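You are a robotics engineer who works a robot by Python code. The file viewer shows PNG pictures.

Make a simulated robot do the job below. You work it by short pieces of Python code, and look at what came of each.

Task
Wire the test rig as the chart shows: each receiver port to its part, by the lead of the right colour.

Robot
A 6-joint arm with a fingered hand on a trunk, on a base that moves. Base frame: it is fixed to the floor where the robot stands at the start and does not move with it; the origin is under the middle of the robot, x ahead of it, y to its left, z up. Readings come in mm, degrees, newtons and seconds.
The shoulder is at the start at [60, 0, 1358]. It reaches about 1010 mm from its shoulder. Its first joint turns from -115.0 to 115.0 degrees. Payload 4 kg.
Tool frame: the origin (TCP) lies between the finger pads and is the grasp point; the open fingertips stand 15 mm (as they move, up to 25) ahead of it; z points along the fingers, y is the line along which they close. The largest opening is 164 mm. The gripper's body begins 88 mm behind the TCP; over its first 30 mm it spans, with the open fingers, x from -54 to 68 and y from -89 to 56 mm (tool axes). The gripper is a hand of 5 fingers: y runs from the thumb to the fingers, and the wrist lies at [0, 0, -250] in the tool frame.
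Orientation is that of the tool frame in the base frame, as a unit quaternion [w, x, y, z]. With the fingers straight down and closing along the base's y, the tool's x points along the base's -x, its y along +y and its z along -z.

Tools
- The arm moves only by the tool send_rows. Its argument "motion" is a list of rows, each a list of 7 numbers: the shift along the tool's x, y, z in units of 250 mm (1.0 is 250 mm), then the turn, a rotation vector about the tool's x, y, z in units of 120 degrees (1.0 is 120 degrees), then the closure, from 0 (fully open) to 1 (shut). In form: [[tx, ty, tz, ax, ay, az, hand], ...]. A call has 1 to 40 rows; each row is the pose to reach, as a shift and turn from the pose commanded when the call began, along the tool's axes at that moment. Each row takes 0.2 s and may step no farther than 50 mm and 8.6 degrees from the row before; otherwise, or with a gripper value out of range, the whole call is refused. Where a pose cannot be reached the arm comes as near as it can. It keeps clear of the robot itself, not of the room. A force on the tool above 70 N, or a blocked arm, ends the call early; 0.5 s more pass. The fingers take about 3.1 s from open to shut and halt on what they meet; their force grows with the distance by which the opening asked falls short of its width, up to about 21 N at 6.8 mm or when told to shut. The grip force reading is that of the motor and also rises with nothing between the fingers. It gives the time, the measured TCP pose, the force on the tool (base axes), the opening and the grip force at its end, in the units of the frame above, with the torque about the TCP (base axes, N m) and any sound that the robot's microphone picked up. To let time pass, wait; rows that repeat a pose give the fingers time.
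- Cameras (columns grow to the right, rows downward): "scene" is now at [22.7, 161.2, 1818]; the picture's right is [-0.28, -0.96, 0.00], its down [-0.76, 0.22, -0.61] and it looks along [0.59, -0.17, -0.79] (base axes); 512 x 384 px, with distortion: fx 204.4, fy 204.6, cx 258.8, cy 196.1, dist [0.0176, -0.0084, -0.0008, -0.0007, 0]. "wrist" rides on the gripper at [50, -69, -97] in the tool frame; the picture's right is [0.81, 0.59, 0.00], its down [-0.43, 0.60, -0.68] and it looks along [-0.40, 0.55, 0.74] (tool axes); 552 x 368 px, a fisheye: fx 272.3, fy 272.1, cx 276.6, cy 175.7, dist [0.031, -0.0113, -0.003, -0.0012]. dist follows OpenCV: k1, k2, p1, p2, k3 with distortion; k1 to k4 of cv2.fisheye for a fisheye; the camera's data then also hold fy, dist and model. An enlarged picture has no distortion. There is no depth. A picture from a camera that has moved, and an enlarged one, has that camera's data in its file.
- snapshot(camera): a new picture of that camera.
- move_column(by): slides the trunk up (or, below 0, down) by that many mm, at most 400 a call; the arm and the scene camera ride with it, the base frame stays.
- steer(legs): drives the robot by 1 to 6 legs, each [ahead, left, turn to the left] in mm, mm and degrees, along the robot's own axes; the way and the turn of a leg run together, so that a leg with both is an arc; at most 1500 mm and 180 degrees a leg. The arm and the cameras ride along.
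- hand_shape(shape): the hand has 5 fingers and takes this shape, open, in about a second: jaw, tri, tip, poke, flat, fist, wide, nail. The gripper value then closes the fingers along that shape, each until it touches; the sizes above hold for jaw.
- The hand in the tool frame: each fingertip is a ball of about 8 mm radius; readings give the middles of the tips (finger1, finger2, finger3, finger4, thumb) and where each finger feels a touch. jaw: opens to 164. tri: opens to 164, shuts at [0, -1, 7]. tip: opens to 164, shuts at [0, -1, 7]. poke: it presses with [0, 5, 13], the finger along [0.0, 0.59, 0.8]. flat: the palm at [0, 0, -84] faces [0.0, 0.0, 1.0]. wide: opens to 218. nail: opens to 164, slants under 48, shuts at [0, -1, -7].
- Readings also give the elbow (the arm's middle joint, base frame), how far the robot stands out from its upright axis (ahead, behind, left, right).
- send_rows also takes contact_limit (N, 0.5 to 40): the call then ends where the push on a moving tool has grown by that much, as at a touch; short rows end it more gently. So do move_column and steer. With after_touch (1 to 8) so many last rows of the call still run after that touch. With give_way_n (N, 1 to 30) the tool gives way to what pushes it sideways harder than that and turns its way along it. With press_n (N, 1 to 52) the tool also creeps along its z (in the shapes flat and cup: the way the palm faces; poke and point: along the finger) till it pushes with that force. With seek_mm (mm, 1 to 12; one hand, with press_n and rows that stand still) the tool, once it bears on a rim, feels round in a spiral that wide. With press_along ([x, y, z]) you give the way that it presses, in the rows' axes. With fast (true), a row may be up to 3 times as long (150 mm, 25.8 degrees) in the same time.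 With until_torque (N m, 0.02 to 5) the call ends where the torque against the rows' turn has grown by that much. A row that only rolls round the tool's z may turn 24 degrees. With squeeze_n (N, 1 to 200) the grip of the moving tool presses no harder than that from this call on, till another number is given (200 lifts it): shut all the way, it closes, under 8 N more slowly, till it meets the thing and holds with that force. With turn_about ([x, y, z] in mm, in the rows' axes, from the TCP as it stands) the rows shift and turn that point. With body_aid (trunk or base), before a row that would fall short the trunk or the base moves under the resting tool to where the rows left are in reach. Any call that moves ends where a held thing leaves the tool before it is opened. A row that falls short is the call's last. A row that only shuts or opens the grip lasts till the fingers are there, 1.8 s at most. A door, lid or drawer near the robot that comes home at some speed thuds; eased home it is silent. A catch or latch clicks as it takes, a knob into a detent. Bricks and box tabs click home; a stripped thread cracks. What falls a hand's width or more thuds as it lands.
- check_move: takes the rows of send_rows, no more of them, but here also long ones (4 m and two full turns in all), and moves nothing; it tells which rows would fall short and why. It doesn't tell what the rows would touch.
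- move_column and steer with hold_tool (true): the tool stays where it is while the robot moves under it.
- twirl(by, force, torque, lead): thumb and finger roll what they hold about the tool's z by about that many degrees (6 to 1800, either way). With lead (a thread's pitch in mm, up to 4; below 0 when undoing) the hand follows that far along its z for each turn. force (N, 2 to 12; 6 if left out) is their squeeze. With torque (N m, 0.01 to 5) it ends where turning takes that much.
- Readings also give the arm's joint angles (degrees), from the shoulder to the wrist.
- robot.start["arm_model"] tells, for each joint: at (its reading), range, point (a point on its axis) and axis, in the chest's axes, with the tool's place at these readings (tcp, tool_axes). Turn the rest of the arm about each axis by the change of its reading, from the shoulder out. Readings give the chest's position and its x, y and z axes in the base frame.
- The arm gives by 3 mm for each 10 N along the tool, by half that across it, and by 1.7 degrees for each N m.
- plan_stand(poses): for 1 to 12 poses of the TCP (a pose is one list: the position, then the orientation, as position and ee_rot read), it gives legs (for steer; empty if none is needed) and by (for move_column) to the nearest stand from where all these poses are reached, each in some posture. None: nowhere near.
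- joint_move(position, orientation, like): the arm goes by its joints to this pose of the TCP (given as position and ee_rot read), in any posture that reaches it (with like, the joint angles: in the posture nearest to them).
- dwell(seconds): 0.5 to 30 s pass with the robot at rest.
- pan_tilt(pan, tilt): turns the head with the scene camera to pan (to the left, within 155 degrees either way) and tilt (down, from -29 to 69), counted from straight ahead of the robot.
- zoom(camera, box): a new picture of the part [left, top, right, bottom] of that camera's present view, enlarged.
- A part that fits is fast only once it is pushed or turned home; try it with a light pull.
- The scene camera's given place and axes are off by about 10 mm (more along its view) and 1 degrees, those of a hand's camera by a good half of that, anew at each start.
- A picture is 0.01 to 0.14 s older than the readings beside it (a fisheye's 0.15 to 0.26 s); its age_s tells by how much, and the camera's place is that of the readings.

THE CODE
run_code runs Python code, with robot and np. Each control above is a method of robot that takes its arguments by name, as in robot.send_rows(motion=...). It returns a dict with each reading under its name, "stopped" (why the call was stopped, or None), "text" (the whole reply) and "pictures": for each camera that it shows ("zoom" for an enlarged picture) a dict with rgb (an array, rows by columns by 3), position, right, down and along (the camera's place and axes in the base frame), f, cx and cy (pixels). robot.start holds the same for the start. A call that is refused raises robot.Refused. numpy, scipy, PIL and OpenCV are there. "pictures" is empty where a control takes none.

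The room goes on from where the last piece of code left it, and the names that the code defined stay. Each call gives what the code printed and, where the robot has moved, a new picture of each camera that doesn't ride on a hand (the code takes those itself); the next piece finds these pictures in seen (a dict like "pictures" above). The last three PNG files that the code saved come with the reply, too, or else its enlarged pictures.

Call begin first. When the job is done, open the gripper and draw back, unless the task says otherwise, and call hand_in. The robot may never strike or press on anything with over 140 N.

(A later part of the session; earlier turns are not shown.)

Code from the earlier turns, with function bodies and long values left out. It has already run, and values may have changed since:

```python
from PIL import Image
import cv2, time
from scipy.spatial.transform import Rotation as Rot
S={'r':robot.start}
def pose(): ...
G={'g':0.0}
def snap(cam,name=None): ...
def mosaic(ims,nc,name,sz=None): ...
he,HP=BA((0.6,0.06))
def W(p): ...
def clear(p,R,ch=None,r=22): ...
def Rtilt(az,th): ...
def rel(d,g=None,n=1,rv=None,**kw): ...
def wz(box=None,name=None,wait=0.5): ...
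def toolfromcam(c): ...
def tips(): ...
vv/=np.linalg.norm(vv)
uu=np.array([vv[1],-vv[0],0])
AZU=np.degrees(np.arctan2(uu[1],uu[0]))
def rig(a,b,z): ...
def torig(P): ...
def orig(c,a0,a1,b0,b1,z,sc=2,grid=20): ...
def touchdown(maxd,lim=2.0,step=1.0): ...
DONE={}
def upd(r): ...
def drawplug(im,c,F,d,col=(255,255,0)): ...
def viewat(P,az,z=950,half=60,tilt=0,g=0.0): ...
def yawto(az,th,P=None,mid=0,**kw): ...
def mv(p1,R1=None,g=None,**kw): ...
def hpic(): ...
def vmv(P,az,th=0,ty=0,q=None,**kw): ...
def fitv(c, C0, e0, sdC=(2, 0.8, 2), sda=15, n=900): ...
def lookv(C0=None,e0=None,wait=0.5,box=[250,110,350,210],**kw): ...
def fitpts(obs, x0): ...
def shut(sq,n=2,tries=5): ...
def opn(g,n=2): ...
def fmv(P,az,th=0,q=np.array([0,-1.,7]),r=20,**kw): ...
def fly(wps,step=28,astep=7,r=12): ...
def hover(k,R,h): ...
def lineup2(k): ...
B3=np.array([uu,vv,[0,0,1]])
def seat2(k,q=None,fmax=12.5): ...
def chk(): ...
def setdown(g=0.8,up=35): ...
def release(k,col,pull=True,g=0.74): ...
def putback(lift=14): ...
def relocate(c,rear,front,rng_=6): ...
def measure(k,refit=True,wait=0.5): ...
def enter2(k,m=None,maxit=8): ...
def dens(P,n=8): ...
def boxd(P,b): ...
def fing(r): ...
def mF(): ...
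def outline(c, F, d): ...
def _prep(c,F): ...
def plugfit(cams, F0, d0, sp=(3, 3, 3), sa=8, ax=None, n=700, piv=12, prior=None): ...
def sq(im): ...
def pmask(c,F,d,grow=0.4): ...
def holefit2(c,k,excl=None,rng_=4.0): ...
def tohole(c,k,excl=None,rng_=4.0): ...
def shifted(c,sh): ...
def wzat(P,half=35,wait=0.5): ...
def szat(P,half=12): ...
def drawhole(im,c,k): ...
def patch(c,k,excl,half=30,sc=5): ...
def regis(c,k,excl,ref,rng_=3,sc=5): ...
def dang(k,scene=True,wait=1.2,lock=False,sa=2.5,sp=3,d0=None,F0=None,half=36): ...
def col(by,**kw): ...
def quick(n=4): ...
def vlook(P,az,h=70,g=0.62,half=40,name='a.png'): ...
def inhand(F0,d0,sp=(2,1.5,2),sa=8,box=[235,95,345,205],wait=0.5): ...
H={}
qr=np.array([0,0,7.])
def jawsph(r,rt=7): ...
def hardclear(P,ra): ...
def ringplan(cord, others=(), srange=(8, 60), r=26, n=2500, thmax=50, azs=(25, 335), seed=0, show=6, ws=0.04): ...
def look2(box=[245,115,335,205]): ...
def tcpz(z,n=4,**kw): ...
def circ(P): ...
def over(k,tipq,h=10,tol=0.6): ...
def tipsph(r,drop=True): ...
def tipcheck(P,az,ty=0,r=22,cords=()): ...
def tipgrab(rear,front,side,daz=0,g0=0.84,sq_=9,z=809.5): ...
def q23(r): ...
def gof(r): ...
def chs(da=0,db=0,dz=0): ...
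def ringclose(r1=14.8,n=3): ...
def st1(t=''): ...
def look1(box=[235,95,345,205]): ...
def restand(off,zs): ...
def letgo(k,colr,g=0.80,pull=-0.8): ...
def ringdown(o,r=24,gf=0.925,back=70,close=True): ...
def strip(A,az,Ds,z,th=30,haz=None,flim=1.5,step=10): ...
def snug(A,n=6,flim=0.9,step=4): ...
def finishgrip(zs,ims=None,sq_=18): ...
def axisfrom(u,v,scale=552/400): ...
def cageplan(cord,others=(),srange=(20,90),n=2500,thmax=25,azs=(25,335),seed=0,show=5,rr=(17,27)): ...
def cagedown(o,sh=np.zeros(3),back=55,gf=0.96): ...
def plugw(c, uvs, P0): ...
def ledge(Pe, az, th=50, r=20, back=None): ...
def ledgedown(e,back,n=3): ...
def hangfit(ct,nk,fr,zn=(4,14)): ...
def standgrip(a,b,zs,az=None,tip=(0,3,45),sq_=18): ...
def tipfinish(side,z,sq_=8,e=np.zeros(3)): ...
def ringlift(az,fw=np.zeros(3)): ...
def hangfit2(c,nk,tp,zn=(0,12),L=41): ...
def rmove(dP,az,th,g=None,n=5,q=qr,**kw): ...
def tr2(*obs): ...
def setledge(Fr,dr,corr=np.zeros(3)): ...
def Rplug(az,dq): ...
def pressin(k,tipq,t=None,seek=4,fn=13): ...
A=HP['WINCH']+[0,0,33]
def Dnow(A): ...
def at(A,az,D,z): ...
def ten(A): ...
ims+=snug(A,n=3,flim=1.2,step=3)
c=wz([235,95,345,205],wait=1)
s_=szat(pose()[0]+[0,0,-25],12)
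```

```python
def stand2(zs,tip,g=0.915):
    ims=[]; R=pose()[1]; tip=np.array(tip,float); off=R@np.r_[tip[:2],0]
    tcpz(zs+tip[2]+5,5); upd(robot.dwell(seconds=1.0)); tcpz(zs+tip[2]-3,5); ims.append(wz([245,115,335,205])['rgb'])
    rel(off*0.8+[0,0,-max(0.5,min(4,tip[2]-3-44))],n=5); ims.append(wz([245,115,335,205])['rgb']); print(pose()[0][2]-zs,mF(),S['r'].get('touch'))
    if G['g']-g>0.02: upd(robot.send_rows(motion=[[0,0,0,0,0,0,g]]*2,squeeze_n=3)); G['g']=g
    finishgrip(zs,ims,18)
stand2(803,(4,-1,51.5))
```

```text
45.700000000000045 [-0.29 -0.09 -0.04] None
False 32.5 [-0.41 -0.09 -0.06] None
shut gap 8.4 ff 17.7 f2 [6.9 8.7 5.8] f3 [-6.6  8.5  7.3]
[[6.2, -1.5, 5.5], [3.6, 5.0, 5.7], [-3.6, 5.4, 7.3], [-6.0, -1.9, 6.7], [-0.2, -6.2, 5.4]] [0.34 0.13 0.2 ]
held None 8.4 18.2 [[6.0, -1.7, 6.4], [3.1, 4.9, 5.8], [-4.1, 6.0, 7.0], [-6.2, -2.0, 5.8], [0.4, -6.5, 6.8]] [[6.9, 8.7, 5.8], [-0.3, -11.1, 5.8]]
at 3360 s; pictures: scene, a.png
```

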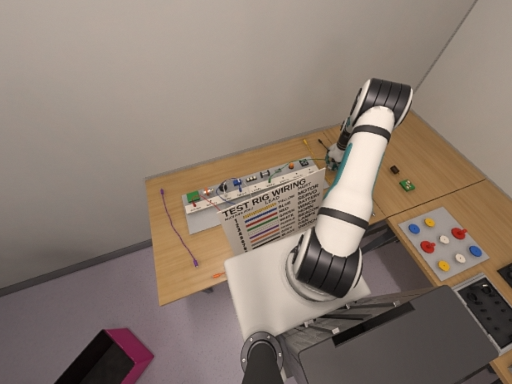

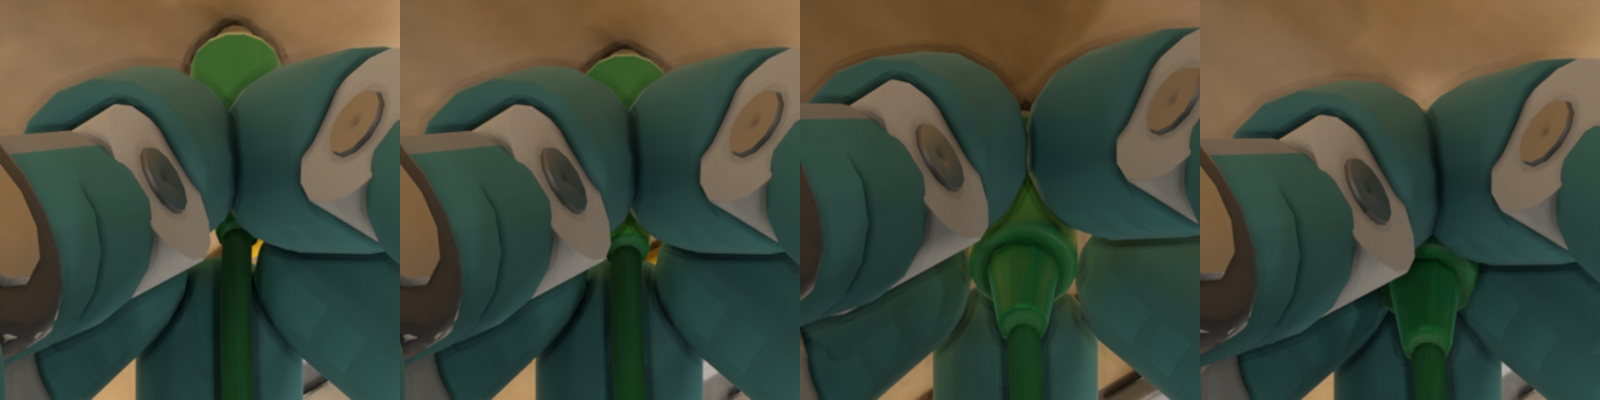

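```python
tipq,dq=axisfrom(228,342); S['heard']=None
for P,az in [((55,-400,930),262),((160,-320,990),245),((225,-200,1030),220),((235,-76,1040),195),((200,20,1010),180),((130,38,985),180)]:
    r=vmv(rig(*P),az,0,0,qr,step=16,astep=5); f=mF(); print(P,round(Dnow(A)),f,S['heard'])
    if np.linalg.norm(f)>1.5 or r['stopped']: break
s_=szat(rig(100,0,880),45); c=W(snap('wrist')); Image.fromarray(c['rgb']).save('a.png')
```

```text
neck [-0.3  0.2 -9.5] ring [-0.4 -0.   6.7] tip [-0.5 -0.2 32.5] tilt 0.8
(55, -400, 930) 336 [ 0.13  0.21 -0.2 ] None
(160, -320, 990) 287 [-0.31  0.11 -0.21] None
(225, -200, 1030) 250 [ 0.17  0.19 -0.13] None
(235, -76, 1040) 237 [-0.24  0.11 -0.03] None
(200, 20, 1010) 211 [-0.51  0.22 -0.37] None
(130, 38, 985) 176 [ 0.05 -0.34  0.17] None
at 3376 s; pictures: scene, b.png, a.png
```

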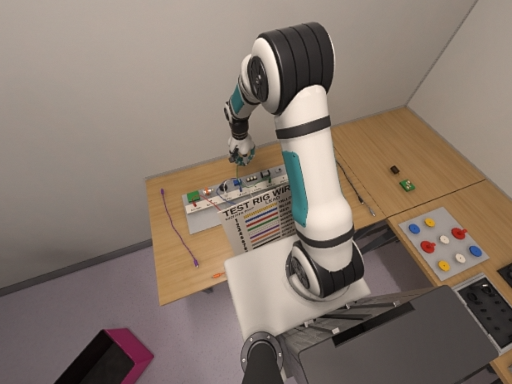

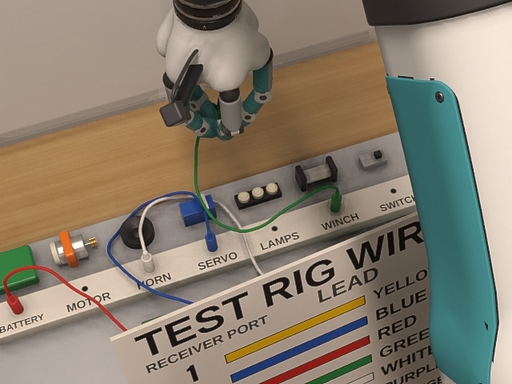

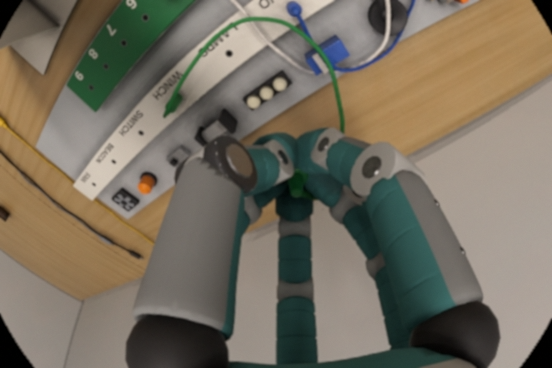

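```python
ims=[]
for P,az in [((200,-100,1000),200),((240,-300,960),230),((262,-372,900),240),((268,-250,885),220),((268,-100,885),200),((268,50,890),185),((262,160,905),180)]:
    r=vmv(rig(*P),az,0,0,qr,step=16,astep=5); f=mF(); print(P,round(Dnow(A)),f,S['heard'])
    if np.linalg.norm(f)>1.5 or r['stopped']: break
s_=szat(rig(150,0,850),45); c=W(snap('wrist')); Image.fromarray(c['rgb']).save('a.png')
```

```text
(200, -100, 1000) 182 [-0.14 -0.35 -0.4 ] None
(240, -300, 960) 291 [ 0.08 -0.11  0.17] None
Traceback (most recent call last):
  File "code490", line 3, in <module>
    r=vmv(rig(*P),az,0,0,qr,step=16,astep=5); f=mF(); print(P,round(Dnow(A)),f,S['heard'])
  File "code196", line 3, in vmv
    R=Rtilt(AZU+az,th)@Ry(ty); kw.setdefault('step',30); kw.setdefault('astep',7); return mv(np.array(P)-R@(QV if q is None else q),R,**kw)
                                                                                          ~~^^^^^^^^^^^^^^^^^^^^^^^^^^^^^^^^^^^^^^^^^^^^^^^
  File "code166", line 4, in mv
    r=_mv0(p1,R1,g,**kw); p,R=pose(); e=np.linalg.norm(p-p1); ea=np.degrees(Rot.from_matrix(R.T@R1).magnitude())
  File "code28", line 15, in mv
    if c is None or c['m']<1.5 or c['chart']<mc or c['wall']<mw or c['table']<mt: raise RuntimeError(f'unsafe path {c}')
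                                                                                  ^^^^^^^^^^^^^^^^^^^^^^^^^^^^^^^^^^^^^^
RuntimeError: unsafe path None
at 3383 s; pictures: scene
```

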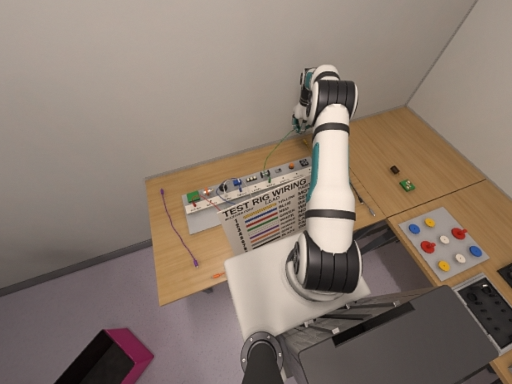

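```python
for P,az in [((245,-315,900),235),((262,-230,885),220),((268,-100,885),200),((268,50,890),185),((262,160,905),180)]:
    r=vmv(rig(*P),az,0,0,qr,step=16,astep=5); f=mF(); print(P,round(Dnow(A)),f,S['heard'])
    if np.linalg.norm(f)>1.5 or r['stopped']: break
s_=szat(rig(150,0,850),45); c=W(snap('wrist')); Image.fromarray(c['rgb']).save('a.png')
```

```text
(245, -315, 900) 290 [-0.24  0.16 -0.18] None
(262, -230, 885) 231 [-0.12 -0.13 -0.4 ] None
(268, -100, 885) 187 [ 0.29 -0.13 -0.01] None
(268, 50, 890) 222 [ 0.21  0.04 -0.01] None
(262, 160, 905) 299 [ 0.41 -1.1  -0.38] None
at 3396 s; pictures: scene, b.png, a.png
```

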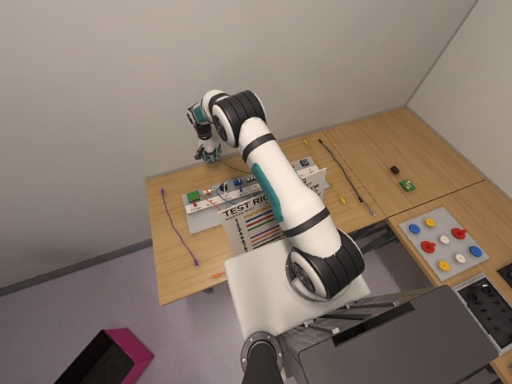

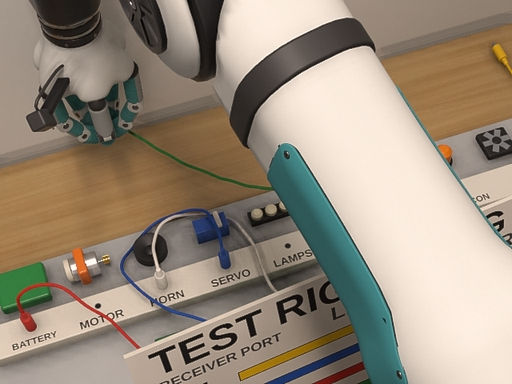

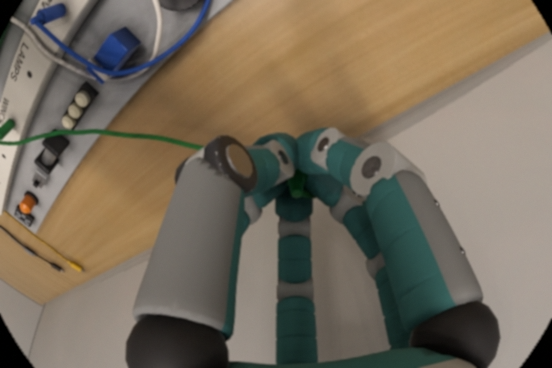

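```python
for P,az in [((262,70,895),180),((200,45,930),180),((120,40,950),180),((45,45,950),180)]:
    r=vmv(rig(*P),az,0,0,qr,step=14,astep=5); f=mF(); print(P,round(Dnow(A)),f,S['heard'])
    if np.linalg.norm(f)>1.5 or r['stopped']: break
s_=szat(rig(110,20,860),40); c=W(snap('wrist')); c1=wzat(HP['4']+[0,0,20],80); Image.fromarray(np.hstack([cv2.resize(c['rgb'],(828,552)),c1['rgb']])).save('a.png')
```

```text
(262, 70, 895) 231 [-0.32 -0.13 -0.27] None
(200, 45, 930) 179 [-0.12 -0.57 -0.33] None
(120, 40, 950) 154 [ 0.2   0.15 -0.7 ] None
(45, 45, 950) 156 [0.1  0.1  0.39] None
at 3405 s; pictures: scene, b.png, a.png
```

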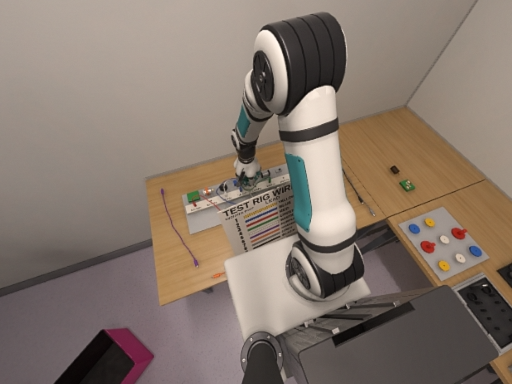

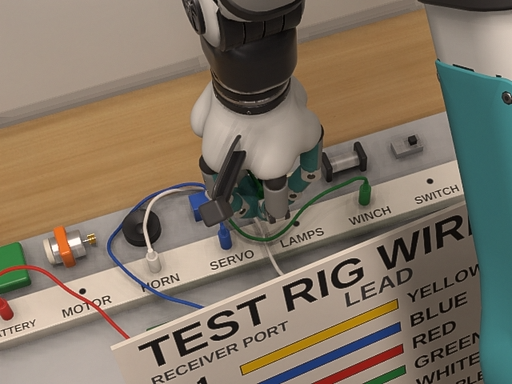

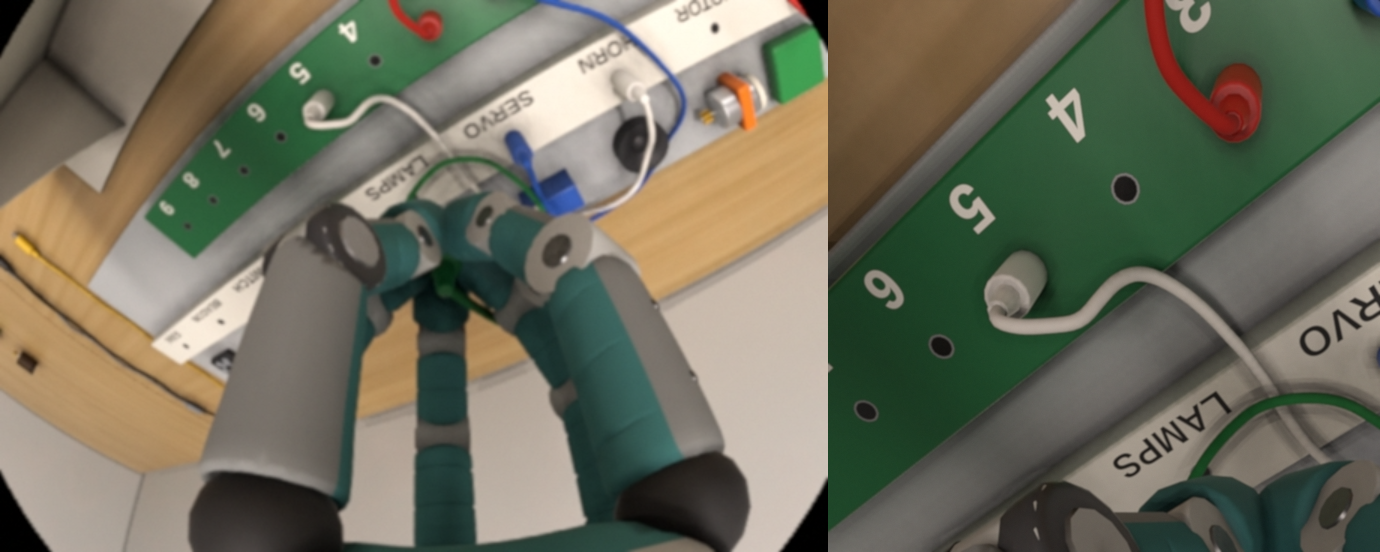

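```python
R4=Rtilt(AZU+180,0); print(clear(HP['4']-R4@tipq+[0,0,-9],R4,r=14))
for P in [(-7,47,905),(-7,47,870),(-6,46,848),(0,38,842)]:
    r=mv(rig(*P)-R4@tipq,R4,step=8); f=mF(); print(P,f,S['heard'],S['r']['finger_gap'])
    if np.linalg.norm(f)>2.5 or r['stopped']: break
H['sh']=0; t,ims=over('4',tipq,h=12); c=wz([190,30,430,270]); mosaic([ims[-1],c['rgb']],2,'a.png')
```

```text
{'q': array([ -5.,  42., 124.,   0.,  13.,   4.]), 'm': 22.8, 'chart': 63.0, 'wall': 301.0, 'table': 34.3}
(-7, 47, 905) [ 0.25 -0.01 -0.6 ] None 8.4
(-7, 47, 870) [-0.08  0.59 -0.32] None 8.4
(-6, 46, 848) [-0.2   0.21  0.05] None 8.4
(0, 38, 842) [ 0.18  0.09 -0.33] None 8.4
tip [ 0.5  0.8 14.4] hole 88
tip [ 1.4 -0.4 11.6] hole 88
tip [-0.7  0.1 12.8] hole 89
at 3417 s; pictures: scene, a.png
```

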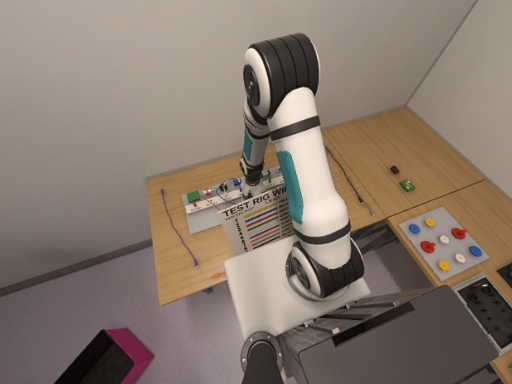

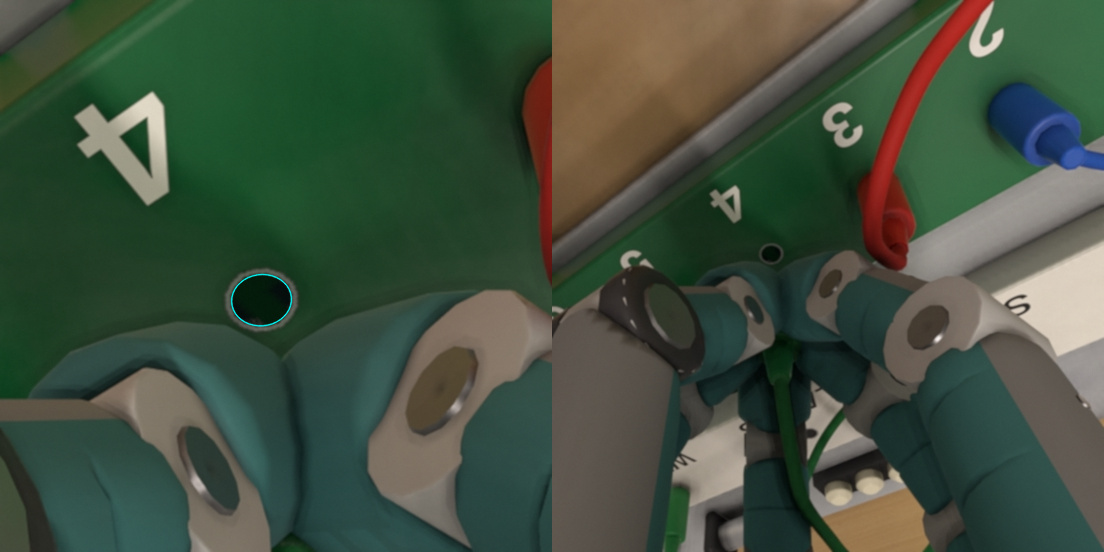

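```python
ok=pressin('4',tipq,t)
if ok: letgo('4','green',g=0.83)
else: Image.fromarray(wz([225,95,355,225])['rgb']).save('a.png')
```

```text
touch at depth 1.8 [-0.32 -0.82  3.42]
   >> heard: snap
stopped in row 3: it sank and bears again, or is held from two sides; the commanded pose is now the measured one depth 10.8 [ 0.91  1.74 -9.  ] [-0.88 -0.79  6.28] heard: snap 8.4 18.1
pull [ 0.65 -0.75 -3.64] tcp z 848.1 None
open [ 0.92 -1.52  0.56] None
None [-0.03  0.02  0.  ]
[-0.16  0.16  0.16] None
at 3436 s; pictures: scene, a.png
```

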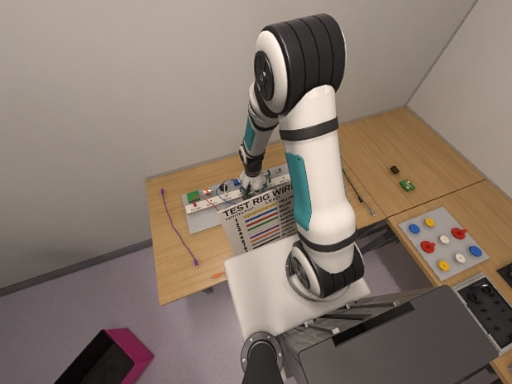

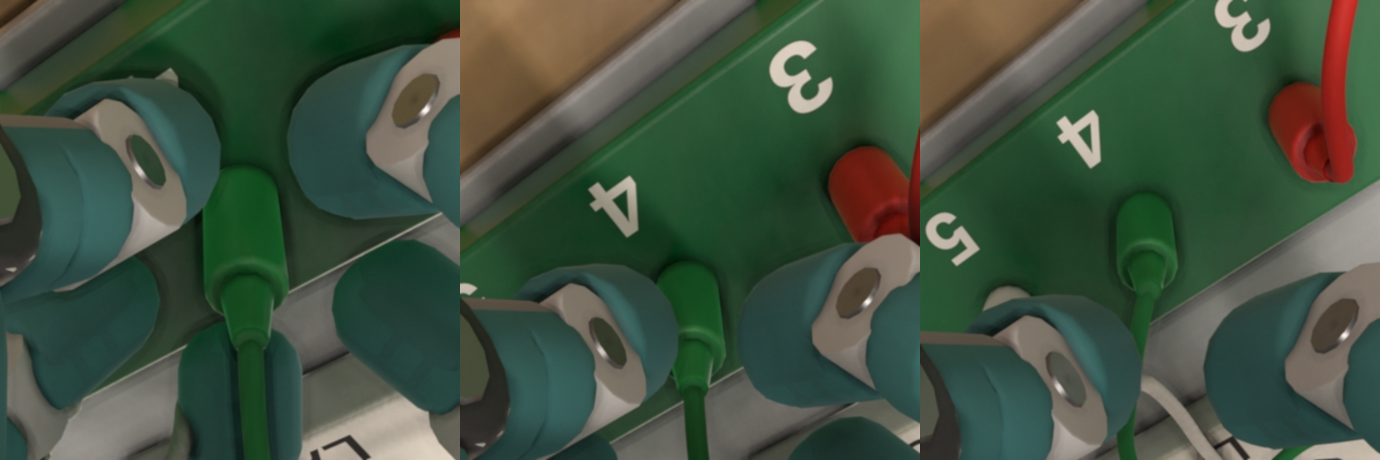

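```python
c0=W(snap('wrist')); opn(0.72,2)
for i in range(3):
    r=rel([0,0,22],n=5,contact_limit=2.0); print(r['stopped'],mF(),S['heard'])
    if r['stopped']: break
c=W(snap('wrist')); mosaic([c0['rgb'],c['rgb']],2,'a.png'); s_=szat(rig(90,20,860),40)
```

```text
None [-0.14 -0.11  0.22] None
None [ 0.17 -0.18  0.11] None
None [ 0.16 -0.26  0.38] None
at 3442 s; pictures: scene, a.png, b.png
```

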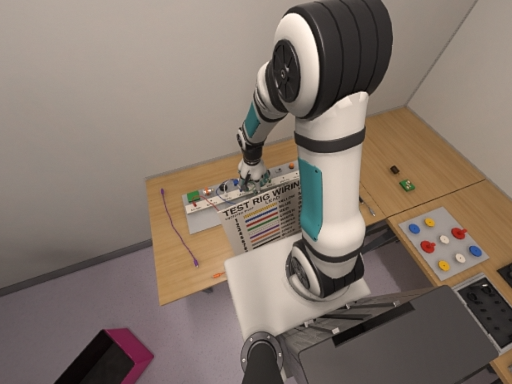

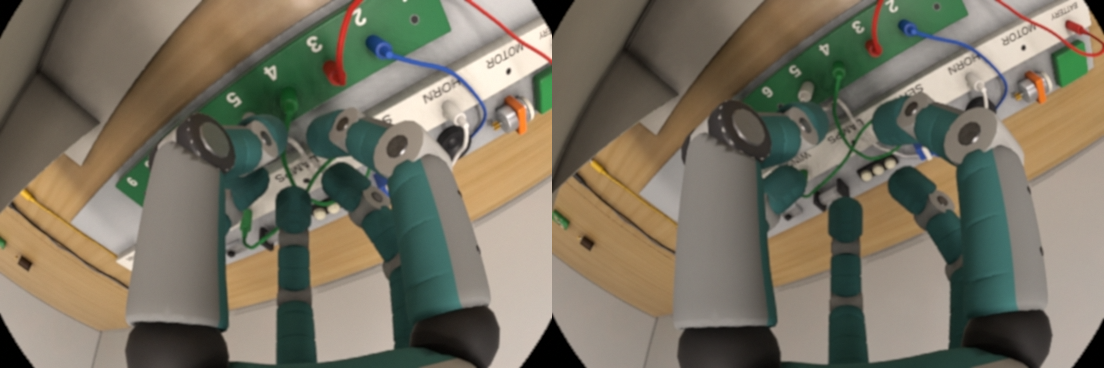

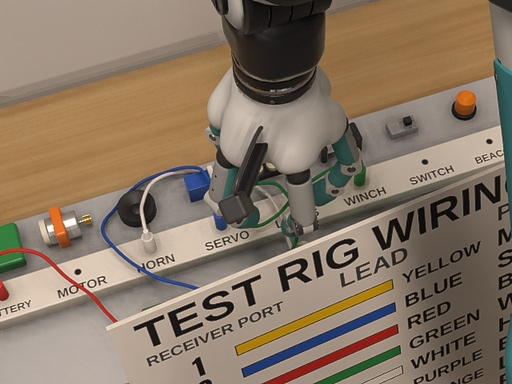

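```python
vmv(rig(60,20,1030),180,0,0,qr); opn(0.0)
cA=viewat(rig(75,0,850),100,z=1010,half=100)
cR=viewat(rig(40,-430,805),100,z=1130,half=150)
mosaic([cA['rgb'],cR['rgb']],2,'a.png'); s_=szat(rig(90,20,860),40); print(DONE)
```

```text
{'5': 'white', 'BATTERY': 'red', '3': 'red', 'HORN': 'white', 'SERVO': 'blue', '2': 'blue', 'WINCH': 'green', '4': 'green'}
at 3453 s; pictures: scene, a.png, b.png
```

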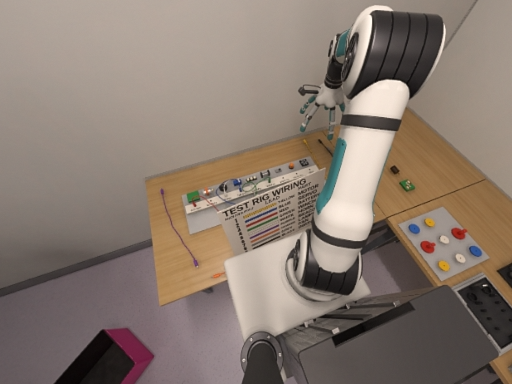

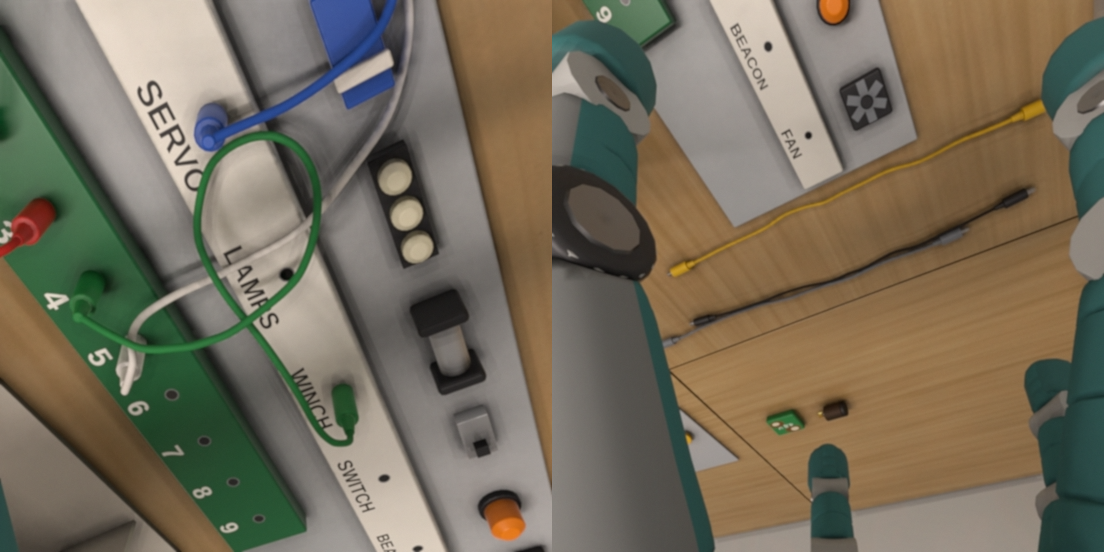

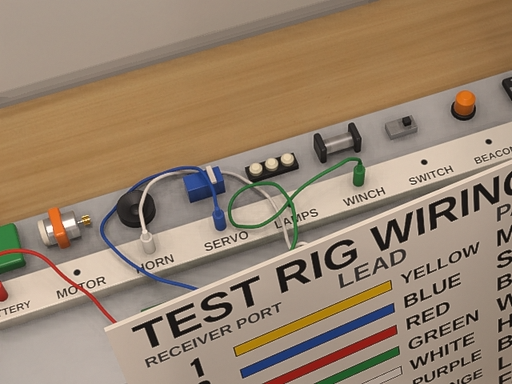

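```python
yawto(270,0,rig(-60,-420,1000)); c1=viewat(rig(-150,-410,808),270,z=950,half=100)
im1=orig(c1,-280,-20,-540,-280,809,2.6,20)
mosaic([cv2.resize(c1['rgb'],(676,676)),im1[:676,:676]],2,'b.png')
rear,front=relocate(c1,(-118,-377),(-142,-376),rng_=7)
```

```text
found [-118.73 -377.14] [-142.72 -377.41] 42
at 3463 s; pictures: scene, b.png, a.png
```

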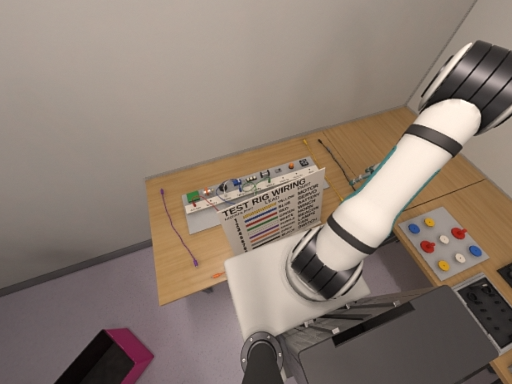

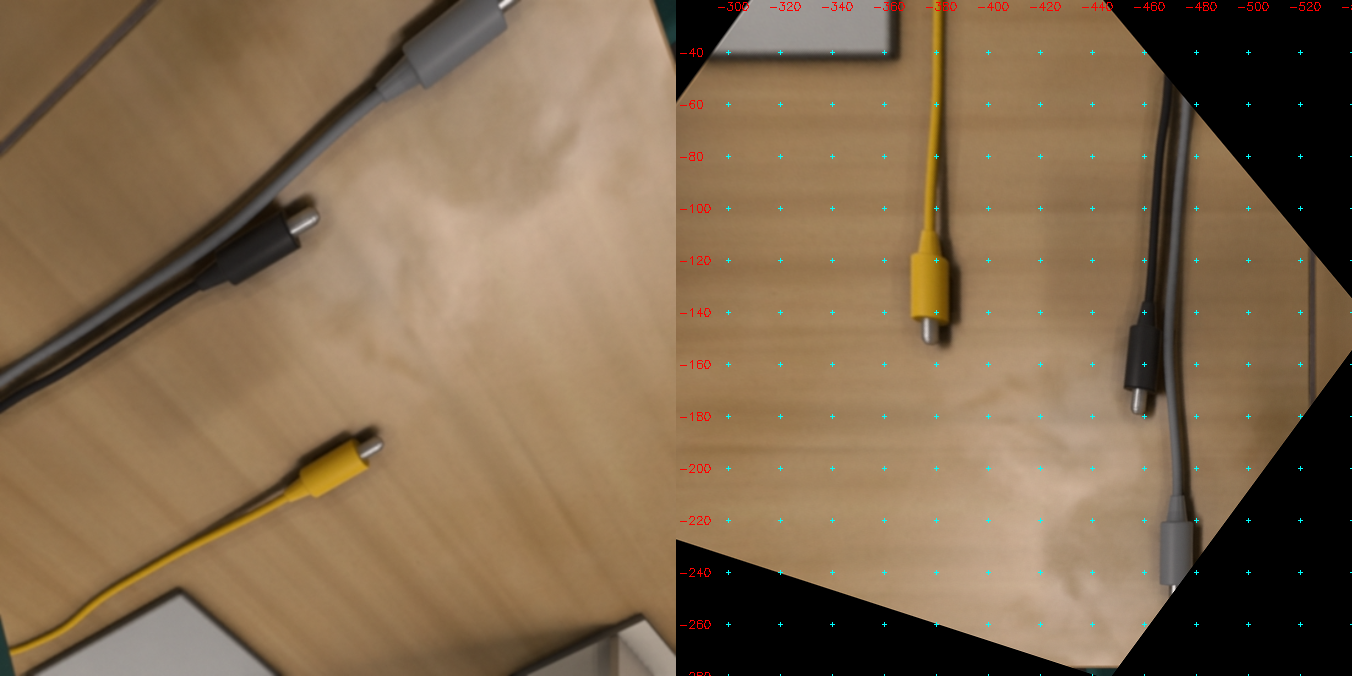

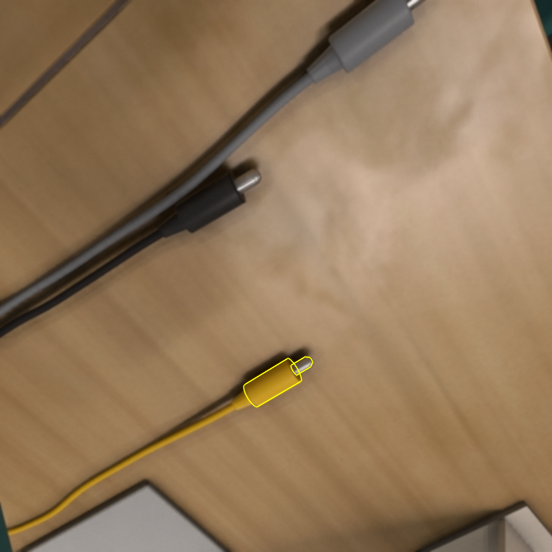

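```python
ypath=[((-200,-400,822),265),((-250,-415,825),250),((-262,-395,828),205),((-245,-365,828),160),((-190,-345,830),115),((-110,-330,835),95),((-10,-322,850),90),((95,-318,850),90)]
for P,az in ypath:
    R=Rtilt(AZU+az,0); cl=clear(rig(*P),R,r=15); print(P,az,cl['m'],cl['chart'],cl['q'][5],tipcheck(P,az,0,13)['tips'])
upd(robot.hand_shape(shape='tip')); G['g']=0.0
tipgrab(rear,front,-1,g0=0.84,sq_=8)
```

```text
(-200, -400, 822) 265 23.0 127.0 -149.0 [[-313.0, -424.0, 837.0], [-93.0, -443.0, 837.0]]
(-250, -415, 825) 250 31.4 158.0 -141.0 [[-365.0, -409.0, 840.0], [-158.0, -485.0, 840.0]]
(-262, -395, 828) 205 28.6 135.0 -96.0 [[-339.0, -310.0, 843.0], [-246.0, -509.0, 843.0]]
(-245, -365, 828) 160 24.8 108.0 -48.0 [[-239.0, -250.0, 843.0], [-315.0, -457.0, 843.0]]
(-190, -345, 830) 115 25.8 23.0 6.0 [[-105.0, -268.0, 845.0], [-304.0, -361.0, 845.0]]
(-110, -330, 835) 95 31.6 58.0 36.0 [[-3.0, -287.0, 850.0], [-223.0, -306.0, 850.0]]
(-10, -322, 850) 90 43.2 72.0 50.0 [[100.0, -288.0, 865.0], [-120.0, -288.0, 865.0]]
(95, -318, 850) 90 44.7 122.0 57.0 [[205.0, -284.0, 865.0], [-15.0, -284.0, 865.0]]
hand az -89.34053800545578 {'q': array([  54.,   52.,  110.,    0.,   19., -146.]), 'm': 26.3, 'chart': 93.0, 'wall': 417.0, 'table': 1.5} outer [-242. -414.  826.] [ -18. -411.  826.]
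fit (array([-118.32, -375.34]), array([-142.32, -375.72])) 28 err [ 1.31 -0.64  0.  ]
True [825. 810. 810. 827. 809.] [None, None, None, None, [1.7, -22.1, 16.1]]
shut gap 10.4 ff 7.4 f2 [ 6.3 11.4  6.4] f3 [-8.3 11.7  6. ]
[None, [7.2, 6.1, 8.3], [-6.6, 5.8, 7.8], None, [-0.3, -5.6, 8.3]] [0.87 0.21 0.8 ]
in hand: centre [ 0.5 -0.9  8.1] pitch -4.0 d [ 1.   -0.05 -0.07] inl 22 gap 10.0 ff 7.6
None [None, [7.3, 4.5, 8.0], [-8.2, 5.0, 7.4], None, [0.2, -6.0, 8.5]]
at 3479 s; pictures: scene, a.png
```

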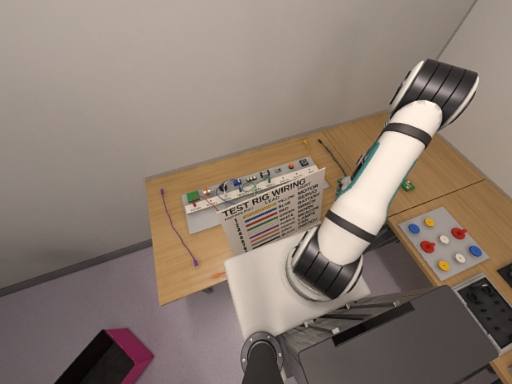

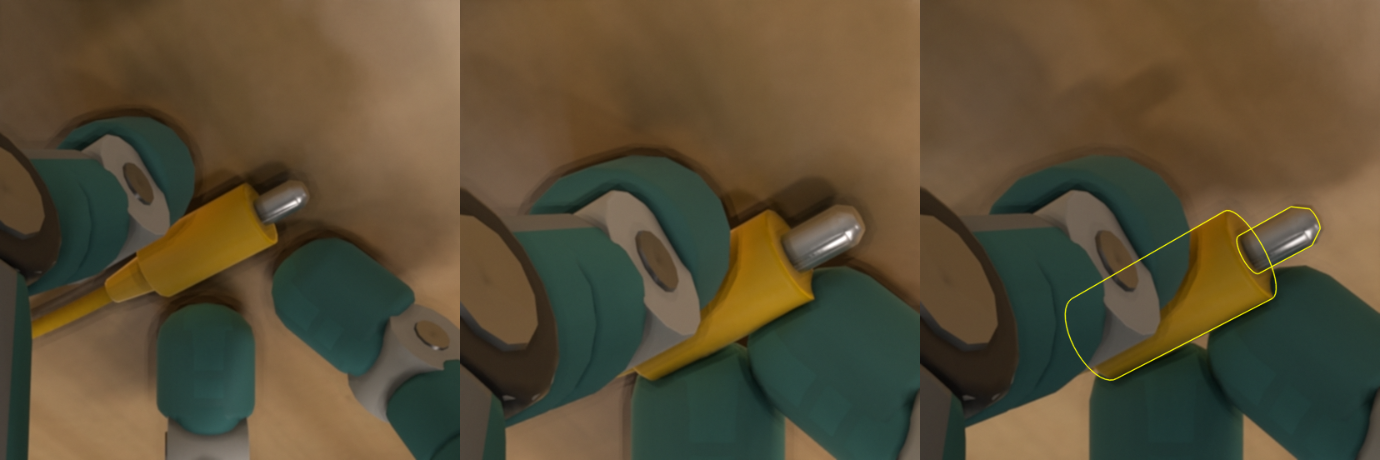

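```python
qc=np.array([0.5,-1,8.]); S['heard']=None
ypath[4]=((-195,-352,830),112)
for P,az in ypath:
    r=vmv(rig(*P),az,0,0,qc,step=22,astep=7); print(P,S['r']['finger_gap'],r['stopped'])
    if r['stopped'] or S['r']['finger_gap']<6: raise RuntimeError('lost')
qrear=np.array([-11.5,-0.5,8.5]); vmv(rig(59,-319,843),92,0,0,qrear,step=10,astep=3)
im=inhand(H['F'],H['d']); qrear=H['F']-24*H['d']; c=wz([200,60,400,260],wait=0); p,R=toolfromcam(c); print(qrear,torig(p+R@qrear))
c2=W(snap('wrist')); Image.fromarray(np.hstack([im,c['rgb']])).save('a.png')
```

```text
(-200, -400, 822) 10.3 None
(-250, -415, 825) 10.3 None
(-262, -395, 828) 10.0 None
(-245, -365, 828) 10.0 None
(-195, -352, 830) 10.0 None
(-110, -330, 835) 10.0 None
(-10, -322, 850) 10.1 None
(95, -318, 850) 10.1 None
in hand: centre [ 0.8 -1.5  8.4] pitch 12.0 d [0.96 0.18 0.2 ] inl 12 gap 10.1 ff 7.9
[-10.74  -3.73   6.05] [  58.57 -314.75  845.38]
at 3495 s; pictures: scene, a.png
```

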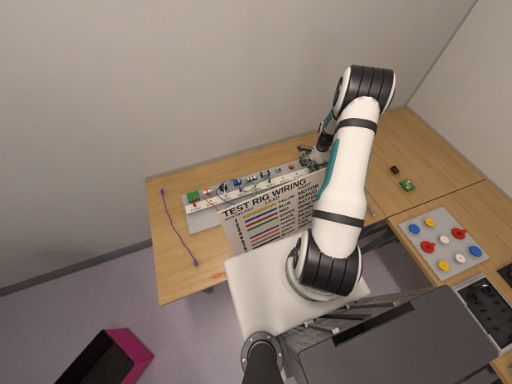

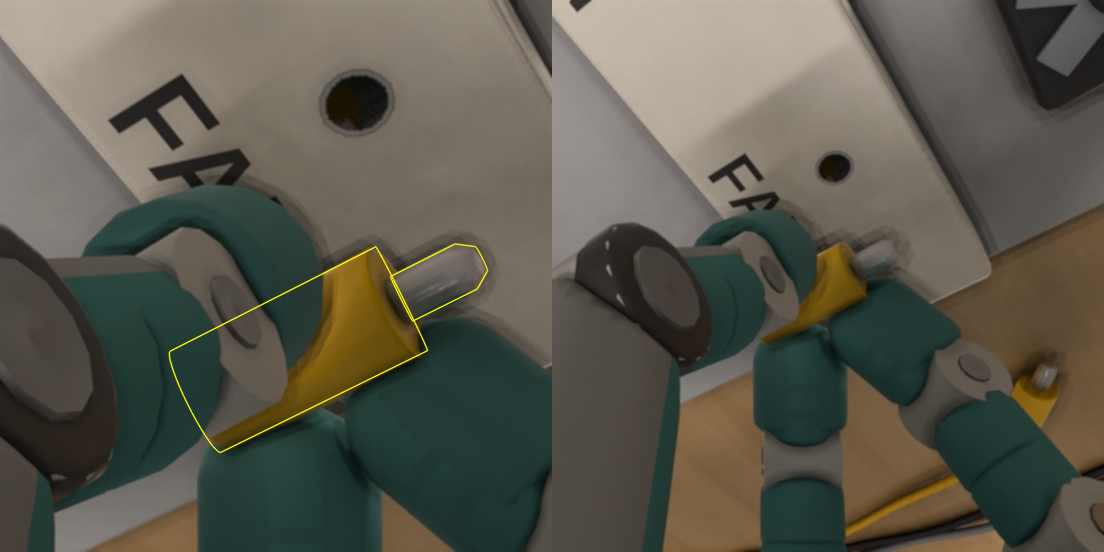

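```python
def setledge(Fr,dr,corr=np.zeros(3)):
    rel(corr+[0,0,-4],n=2); s=touchdown(12,2.0); print(s is not None,torig(tips())[[1,2,4]].round(1),mF())
    if tips()[[1,2,4],2].min()>835.5: s=touchdown(4,2.0); print(s is not None,torig(tips())[[1,2,4]].round(1),mF())
    for g in (0.93,0.90,0.88): opn(g,1)
    upd(robot.dwell(seconds=0.7)); rel([0,0,1.0]); opn(0.85,2); c_a=wz([200,60,400,260],wait=1.0)
    rel([0,0,25],n=6); rel([0,0,60],n=4); c_b=wzat(Fr-20*dr,45); c2=W(snap('wrist'))
    F,d,inl=plugfit([c_a,c_b],Fr,dr,sp=(3,3,0.1),sa=10); d[2]=0; d/=np.linalg.norm(d); print('front',torig(F),'rear',torig(F-24*d),'neck',torig(F-33*d),B3@d,inl)
    mosaic([drawplug(c_a['rgb'].copy(),c_a,F,d),drawplug(c_b['rgb'].copy(),c_b,F,d),cv2.resize(c2['rgb'],(828,552))[:,138:690]],3,'a.png',(480,480)); return F,d
F,d=setledge(rig(83,-320,831.8),uu,-vv*3)
```

```text
True [[  77.6 -331.   834.7]
 [  61.6 -330.8  835.6]
 [  69.7 -308.6  834.7]] [0.11 0.87 0.72]
front [  79.83 -320.36  832.69] rear [  56.21 -316.1   832.69] neck [  47.35 -314.5   832.69] [ 0.98 -0.18  0.  ] 46
at 3511 s; pictures: scene, a.png
```

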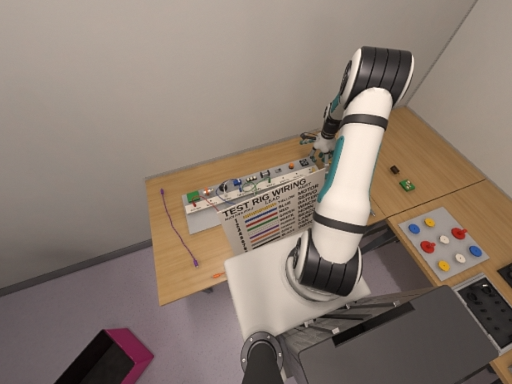

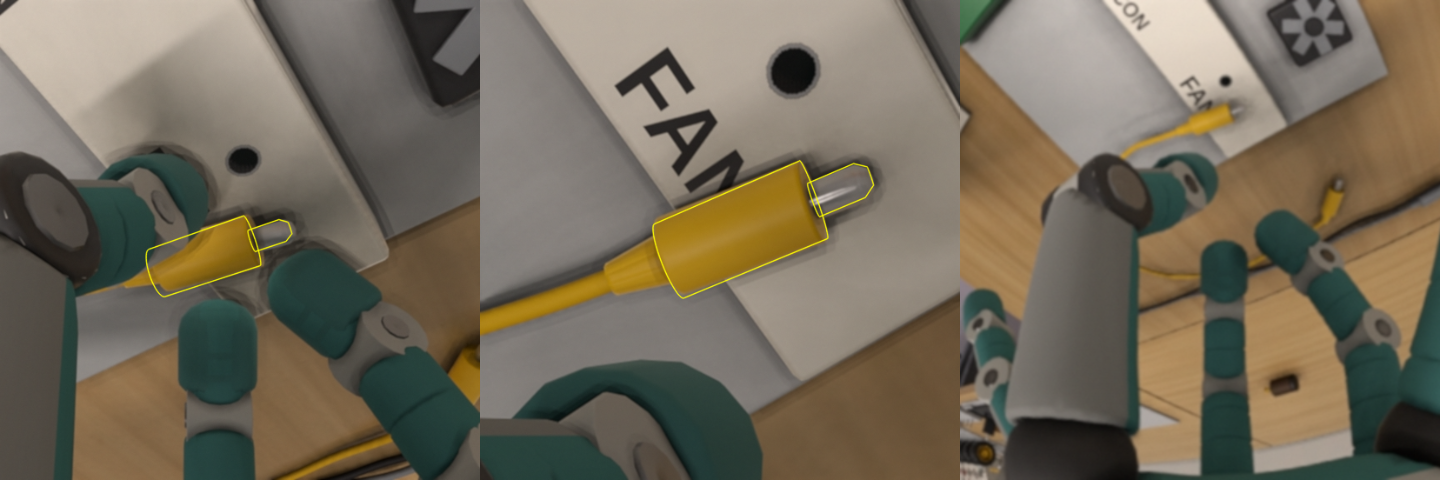

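```python
upd(robot.hand_shape(shape='jaw')); G['g']=0.0
dg_=d.copy(); NK=F-33*d; NK[2]=831.8; Pe=NK-2.0*d; Pe[2]=NK[2]-8; print(torig(Pe))
im=ledge(Pe,0.5,th=50,r=21); im2=ledgedown(H['e'],-uu); mosaic([im,im2],2,'a.png'); print(torig(tips()).round(1))
```

```text
[  45.39 -314.15  823.8 ]
{'q': array([ 51.,  59., 114., 123.,  46.,   8.]), 'm': 32.9, 'chart': 48.0, 'wall': 277.0, 'table': 15.6}
rest [  0.88  -3.47 -23.16]
False 1.2 [-0.2  -0.16 -0.1 ] None
[[  62.8 -337.7  842.3]
 [  46.1 -329.9  823.8]
 [  46.6 -304.   823.6]
 [  62.5 -296.1  842.4]
 [  71.2 -316.5  855.2]]
at 3528 s; pictures: scene, a.png
```

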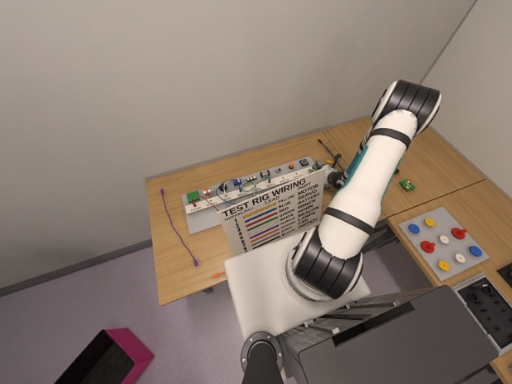

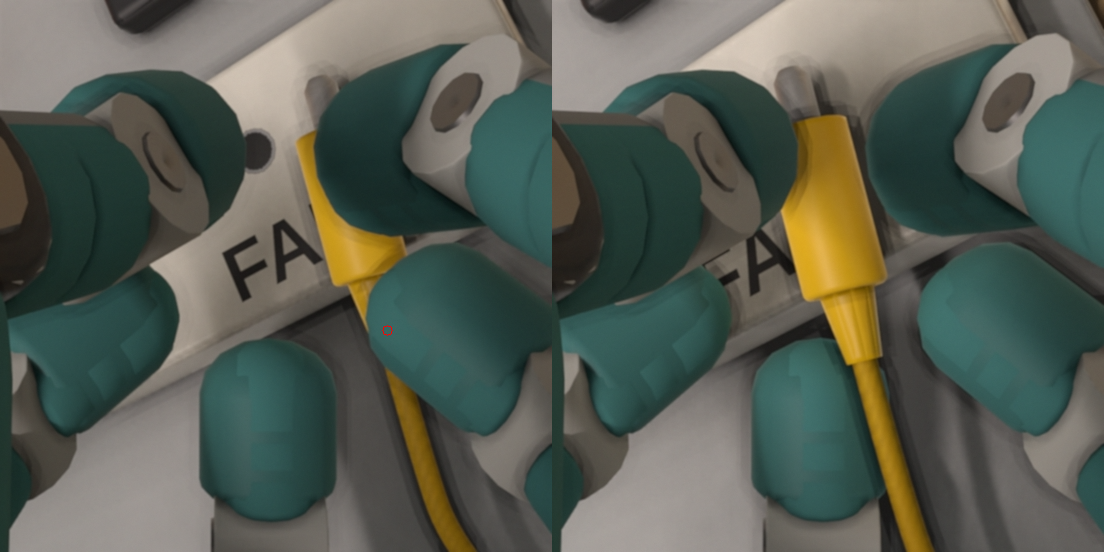

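```python
ringlift(1,vv*2.0); c=wz([235,95,345,205],wait=0); Image.fromarray(c['rgb']).save('b.png')
```

```text
closed None 11.9 0.1 None [[9.0, 11.8, 6.1], [-0.3, -15.1, 6.7]]
[-0.25  0.09 -0.57]
lifted None 11.9 0.1 None [[9.0, 11.8, 6.1], [-0.3, -15.1, 6.7]]
upright None 12.1 0.1 None [[8.5, 11.8, 7.5], [-0.3, -15.1, 6.7]]
at 3539 s; pictures: scene, a.png, b.png
```

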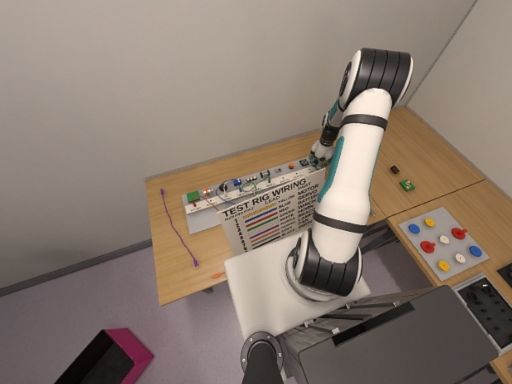

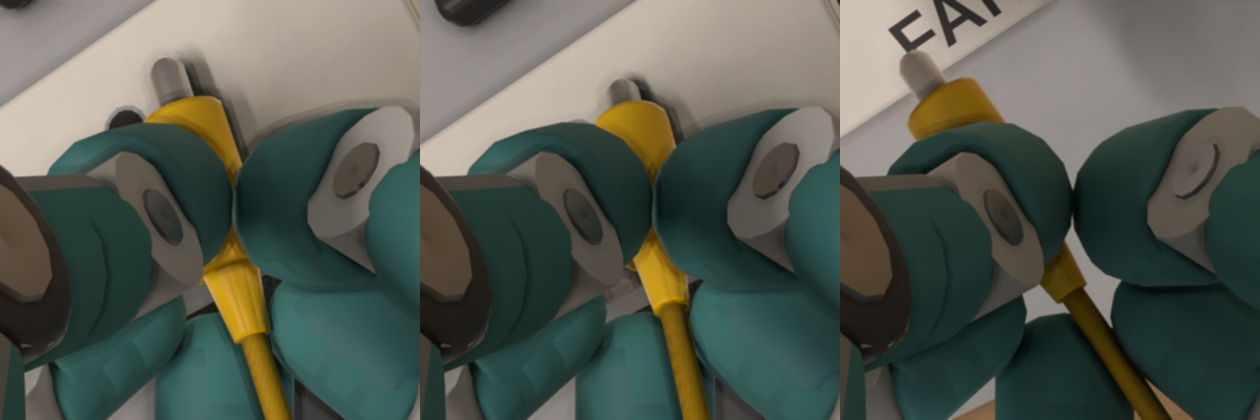

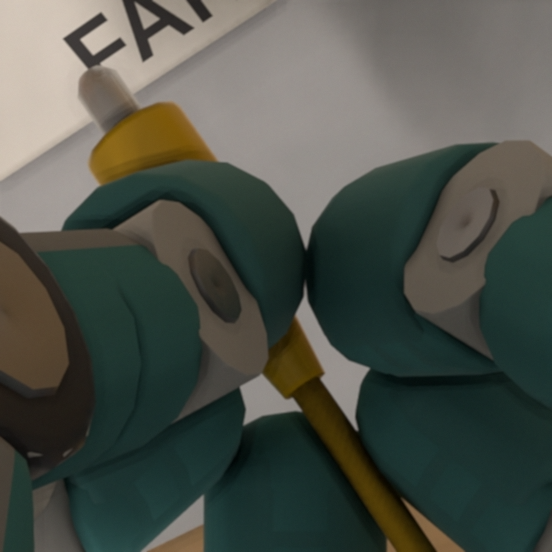

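```python
o_=hangfit2(c,(305,388),(98,82),zn=(2,8),L=40)
N_,tq=o_[1]; dq=(tq-N_)/np.linalg.norm(tq-N_)
for az in (30,40,50):
    for fr in (0.8,0.9,1.0):
        dd=dq*fr+np.array([0,0,1.])*(1-fr); R=Rplug(az,dd/np.linalg.norm(dd)); cl=clear(rig(78,-325,828)-R@tq,R,r=14); print(az,fr,None if cl is None else (cl['m'],cl['wall']))
```

```text
neck [ 1.4 -1.5  2. ] tip [ -4.8 -29.8  29.6] d [-0.16 -0.71  0.69] | world tip [  82.6 -309.6  874.1] dir [ 0.7   0.17 -0.69]
neck [ 0.6 -0.   4. ] tip [ -5.1 -29.5  30.4] d [-0.14 -0.74  0.66] | world tip [  82.3 -309.3  873.3] dir [ 0.73  0.15 -0.66]
neck [-0.3  1.5  6. ] tip [ -5.3 -29.3  31.1] d [-0.13 -0.77  0.63] | world tip [  82.  -309.   872.6] dir [ 0.77  0.14 -0.63]
neck [-1.2  3.   8. ] tip [ -5.5 -29.2  31.4] d [-0.11 -0.8   0.58] | world tip [  81.9 -308.9  872.3] dir [ 0.8   0.12 -0.59]
30 0.8 (13.9, 112.0)
30 0.9 (8.9, 98.0)
30 1.0 (4.0, 85.0)
40 0.8 (20.4, 131.0)
40 0.9 (15.9, 120.0)
40 1.0 (11.5, 109.0)
50 0.8 (23.1, 147.0)
50 0.9 (20.1, 143.0)
50 1.0 (17.8, 137.0)
at 3539 s; pictures: none, as the robot has not moved
```

```python
def lean1(tq,dq,a,b,zs,az,fr=0.9):
    dd=dq*fr+np.array([0,0,1.])*(1-fr); R=Rplug(az,dd/np.linalg.norm(dd)); p0,R0=pose(); P0=p0+R0@qr; P1=rig(a,b,zs+14)-R@(tq-qr); rv=Rot.from_matrix(R@R0.T).as_rotvec()
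    for t in (0.35,0.7,1.0):
        Rk=Rot.from_rotvec(rv*t).as_matrix()@R0; Pk=P0+(P1-P0)*t; mv(Pk-Rk@qr,Rk,step=8,astep=4)
    ims=[wz([235,95,345,205],wait=1)['rgb']]
    for z in (zs+38,zs+34.5,zs+32):
        P=pose()[0]+pose()[1]@qr; rel(np.r_[(P1-P)[:2],z-P[2]],n=4); c=wz([235,95,345,205]); ims.append(c['rgb']); f=mF(); print(torig(pose()[0]+pose()[1]@qr),f,S['r'].get('touch'))
        if f[2]>1.5: break
    H['c']=c; mosaic(ims[:-1],len(ims)-1,'b.png',(400,400)); Image.fromarray(c['rgb']).save('a.png')
lean1(tq,dq,80,-325,825.8,35)
```

```text
[  75.69 -327.44  863.86] [-0.14  0.1   1.44] [None, None, None, [-9.7, -4.1, 12.3], None]
[  75.82 -327.78  861.26] [0.18 0.4  1.63] [None, [1.9, 8.3, 5.7], [-2.4, 8.3, 6.5], [-9.1, -3.5, 10.0], None]
at 3551 s; pictures: scene, b.png, a.png
```

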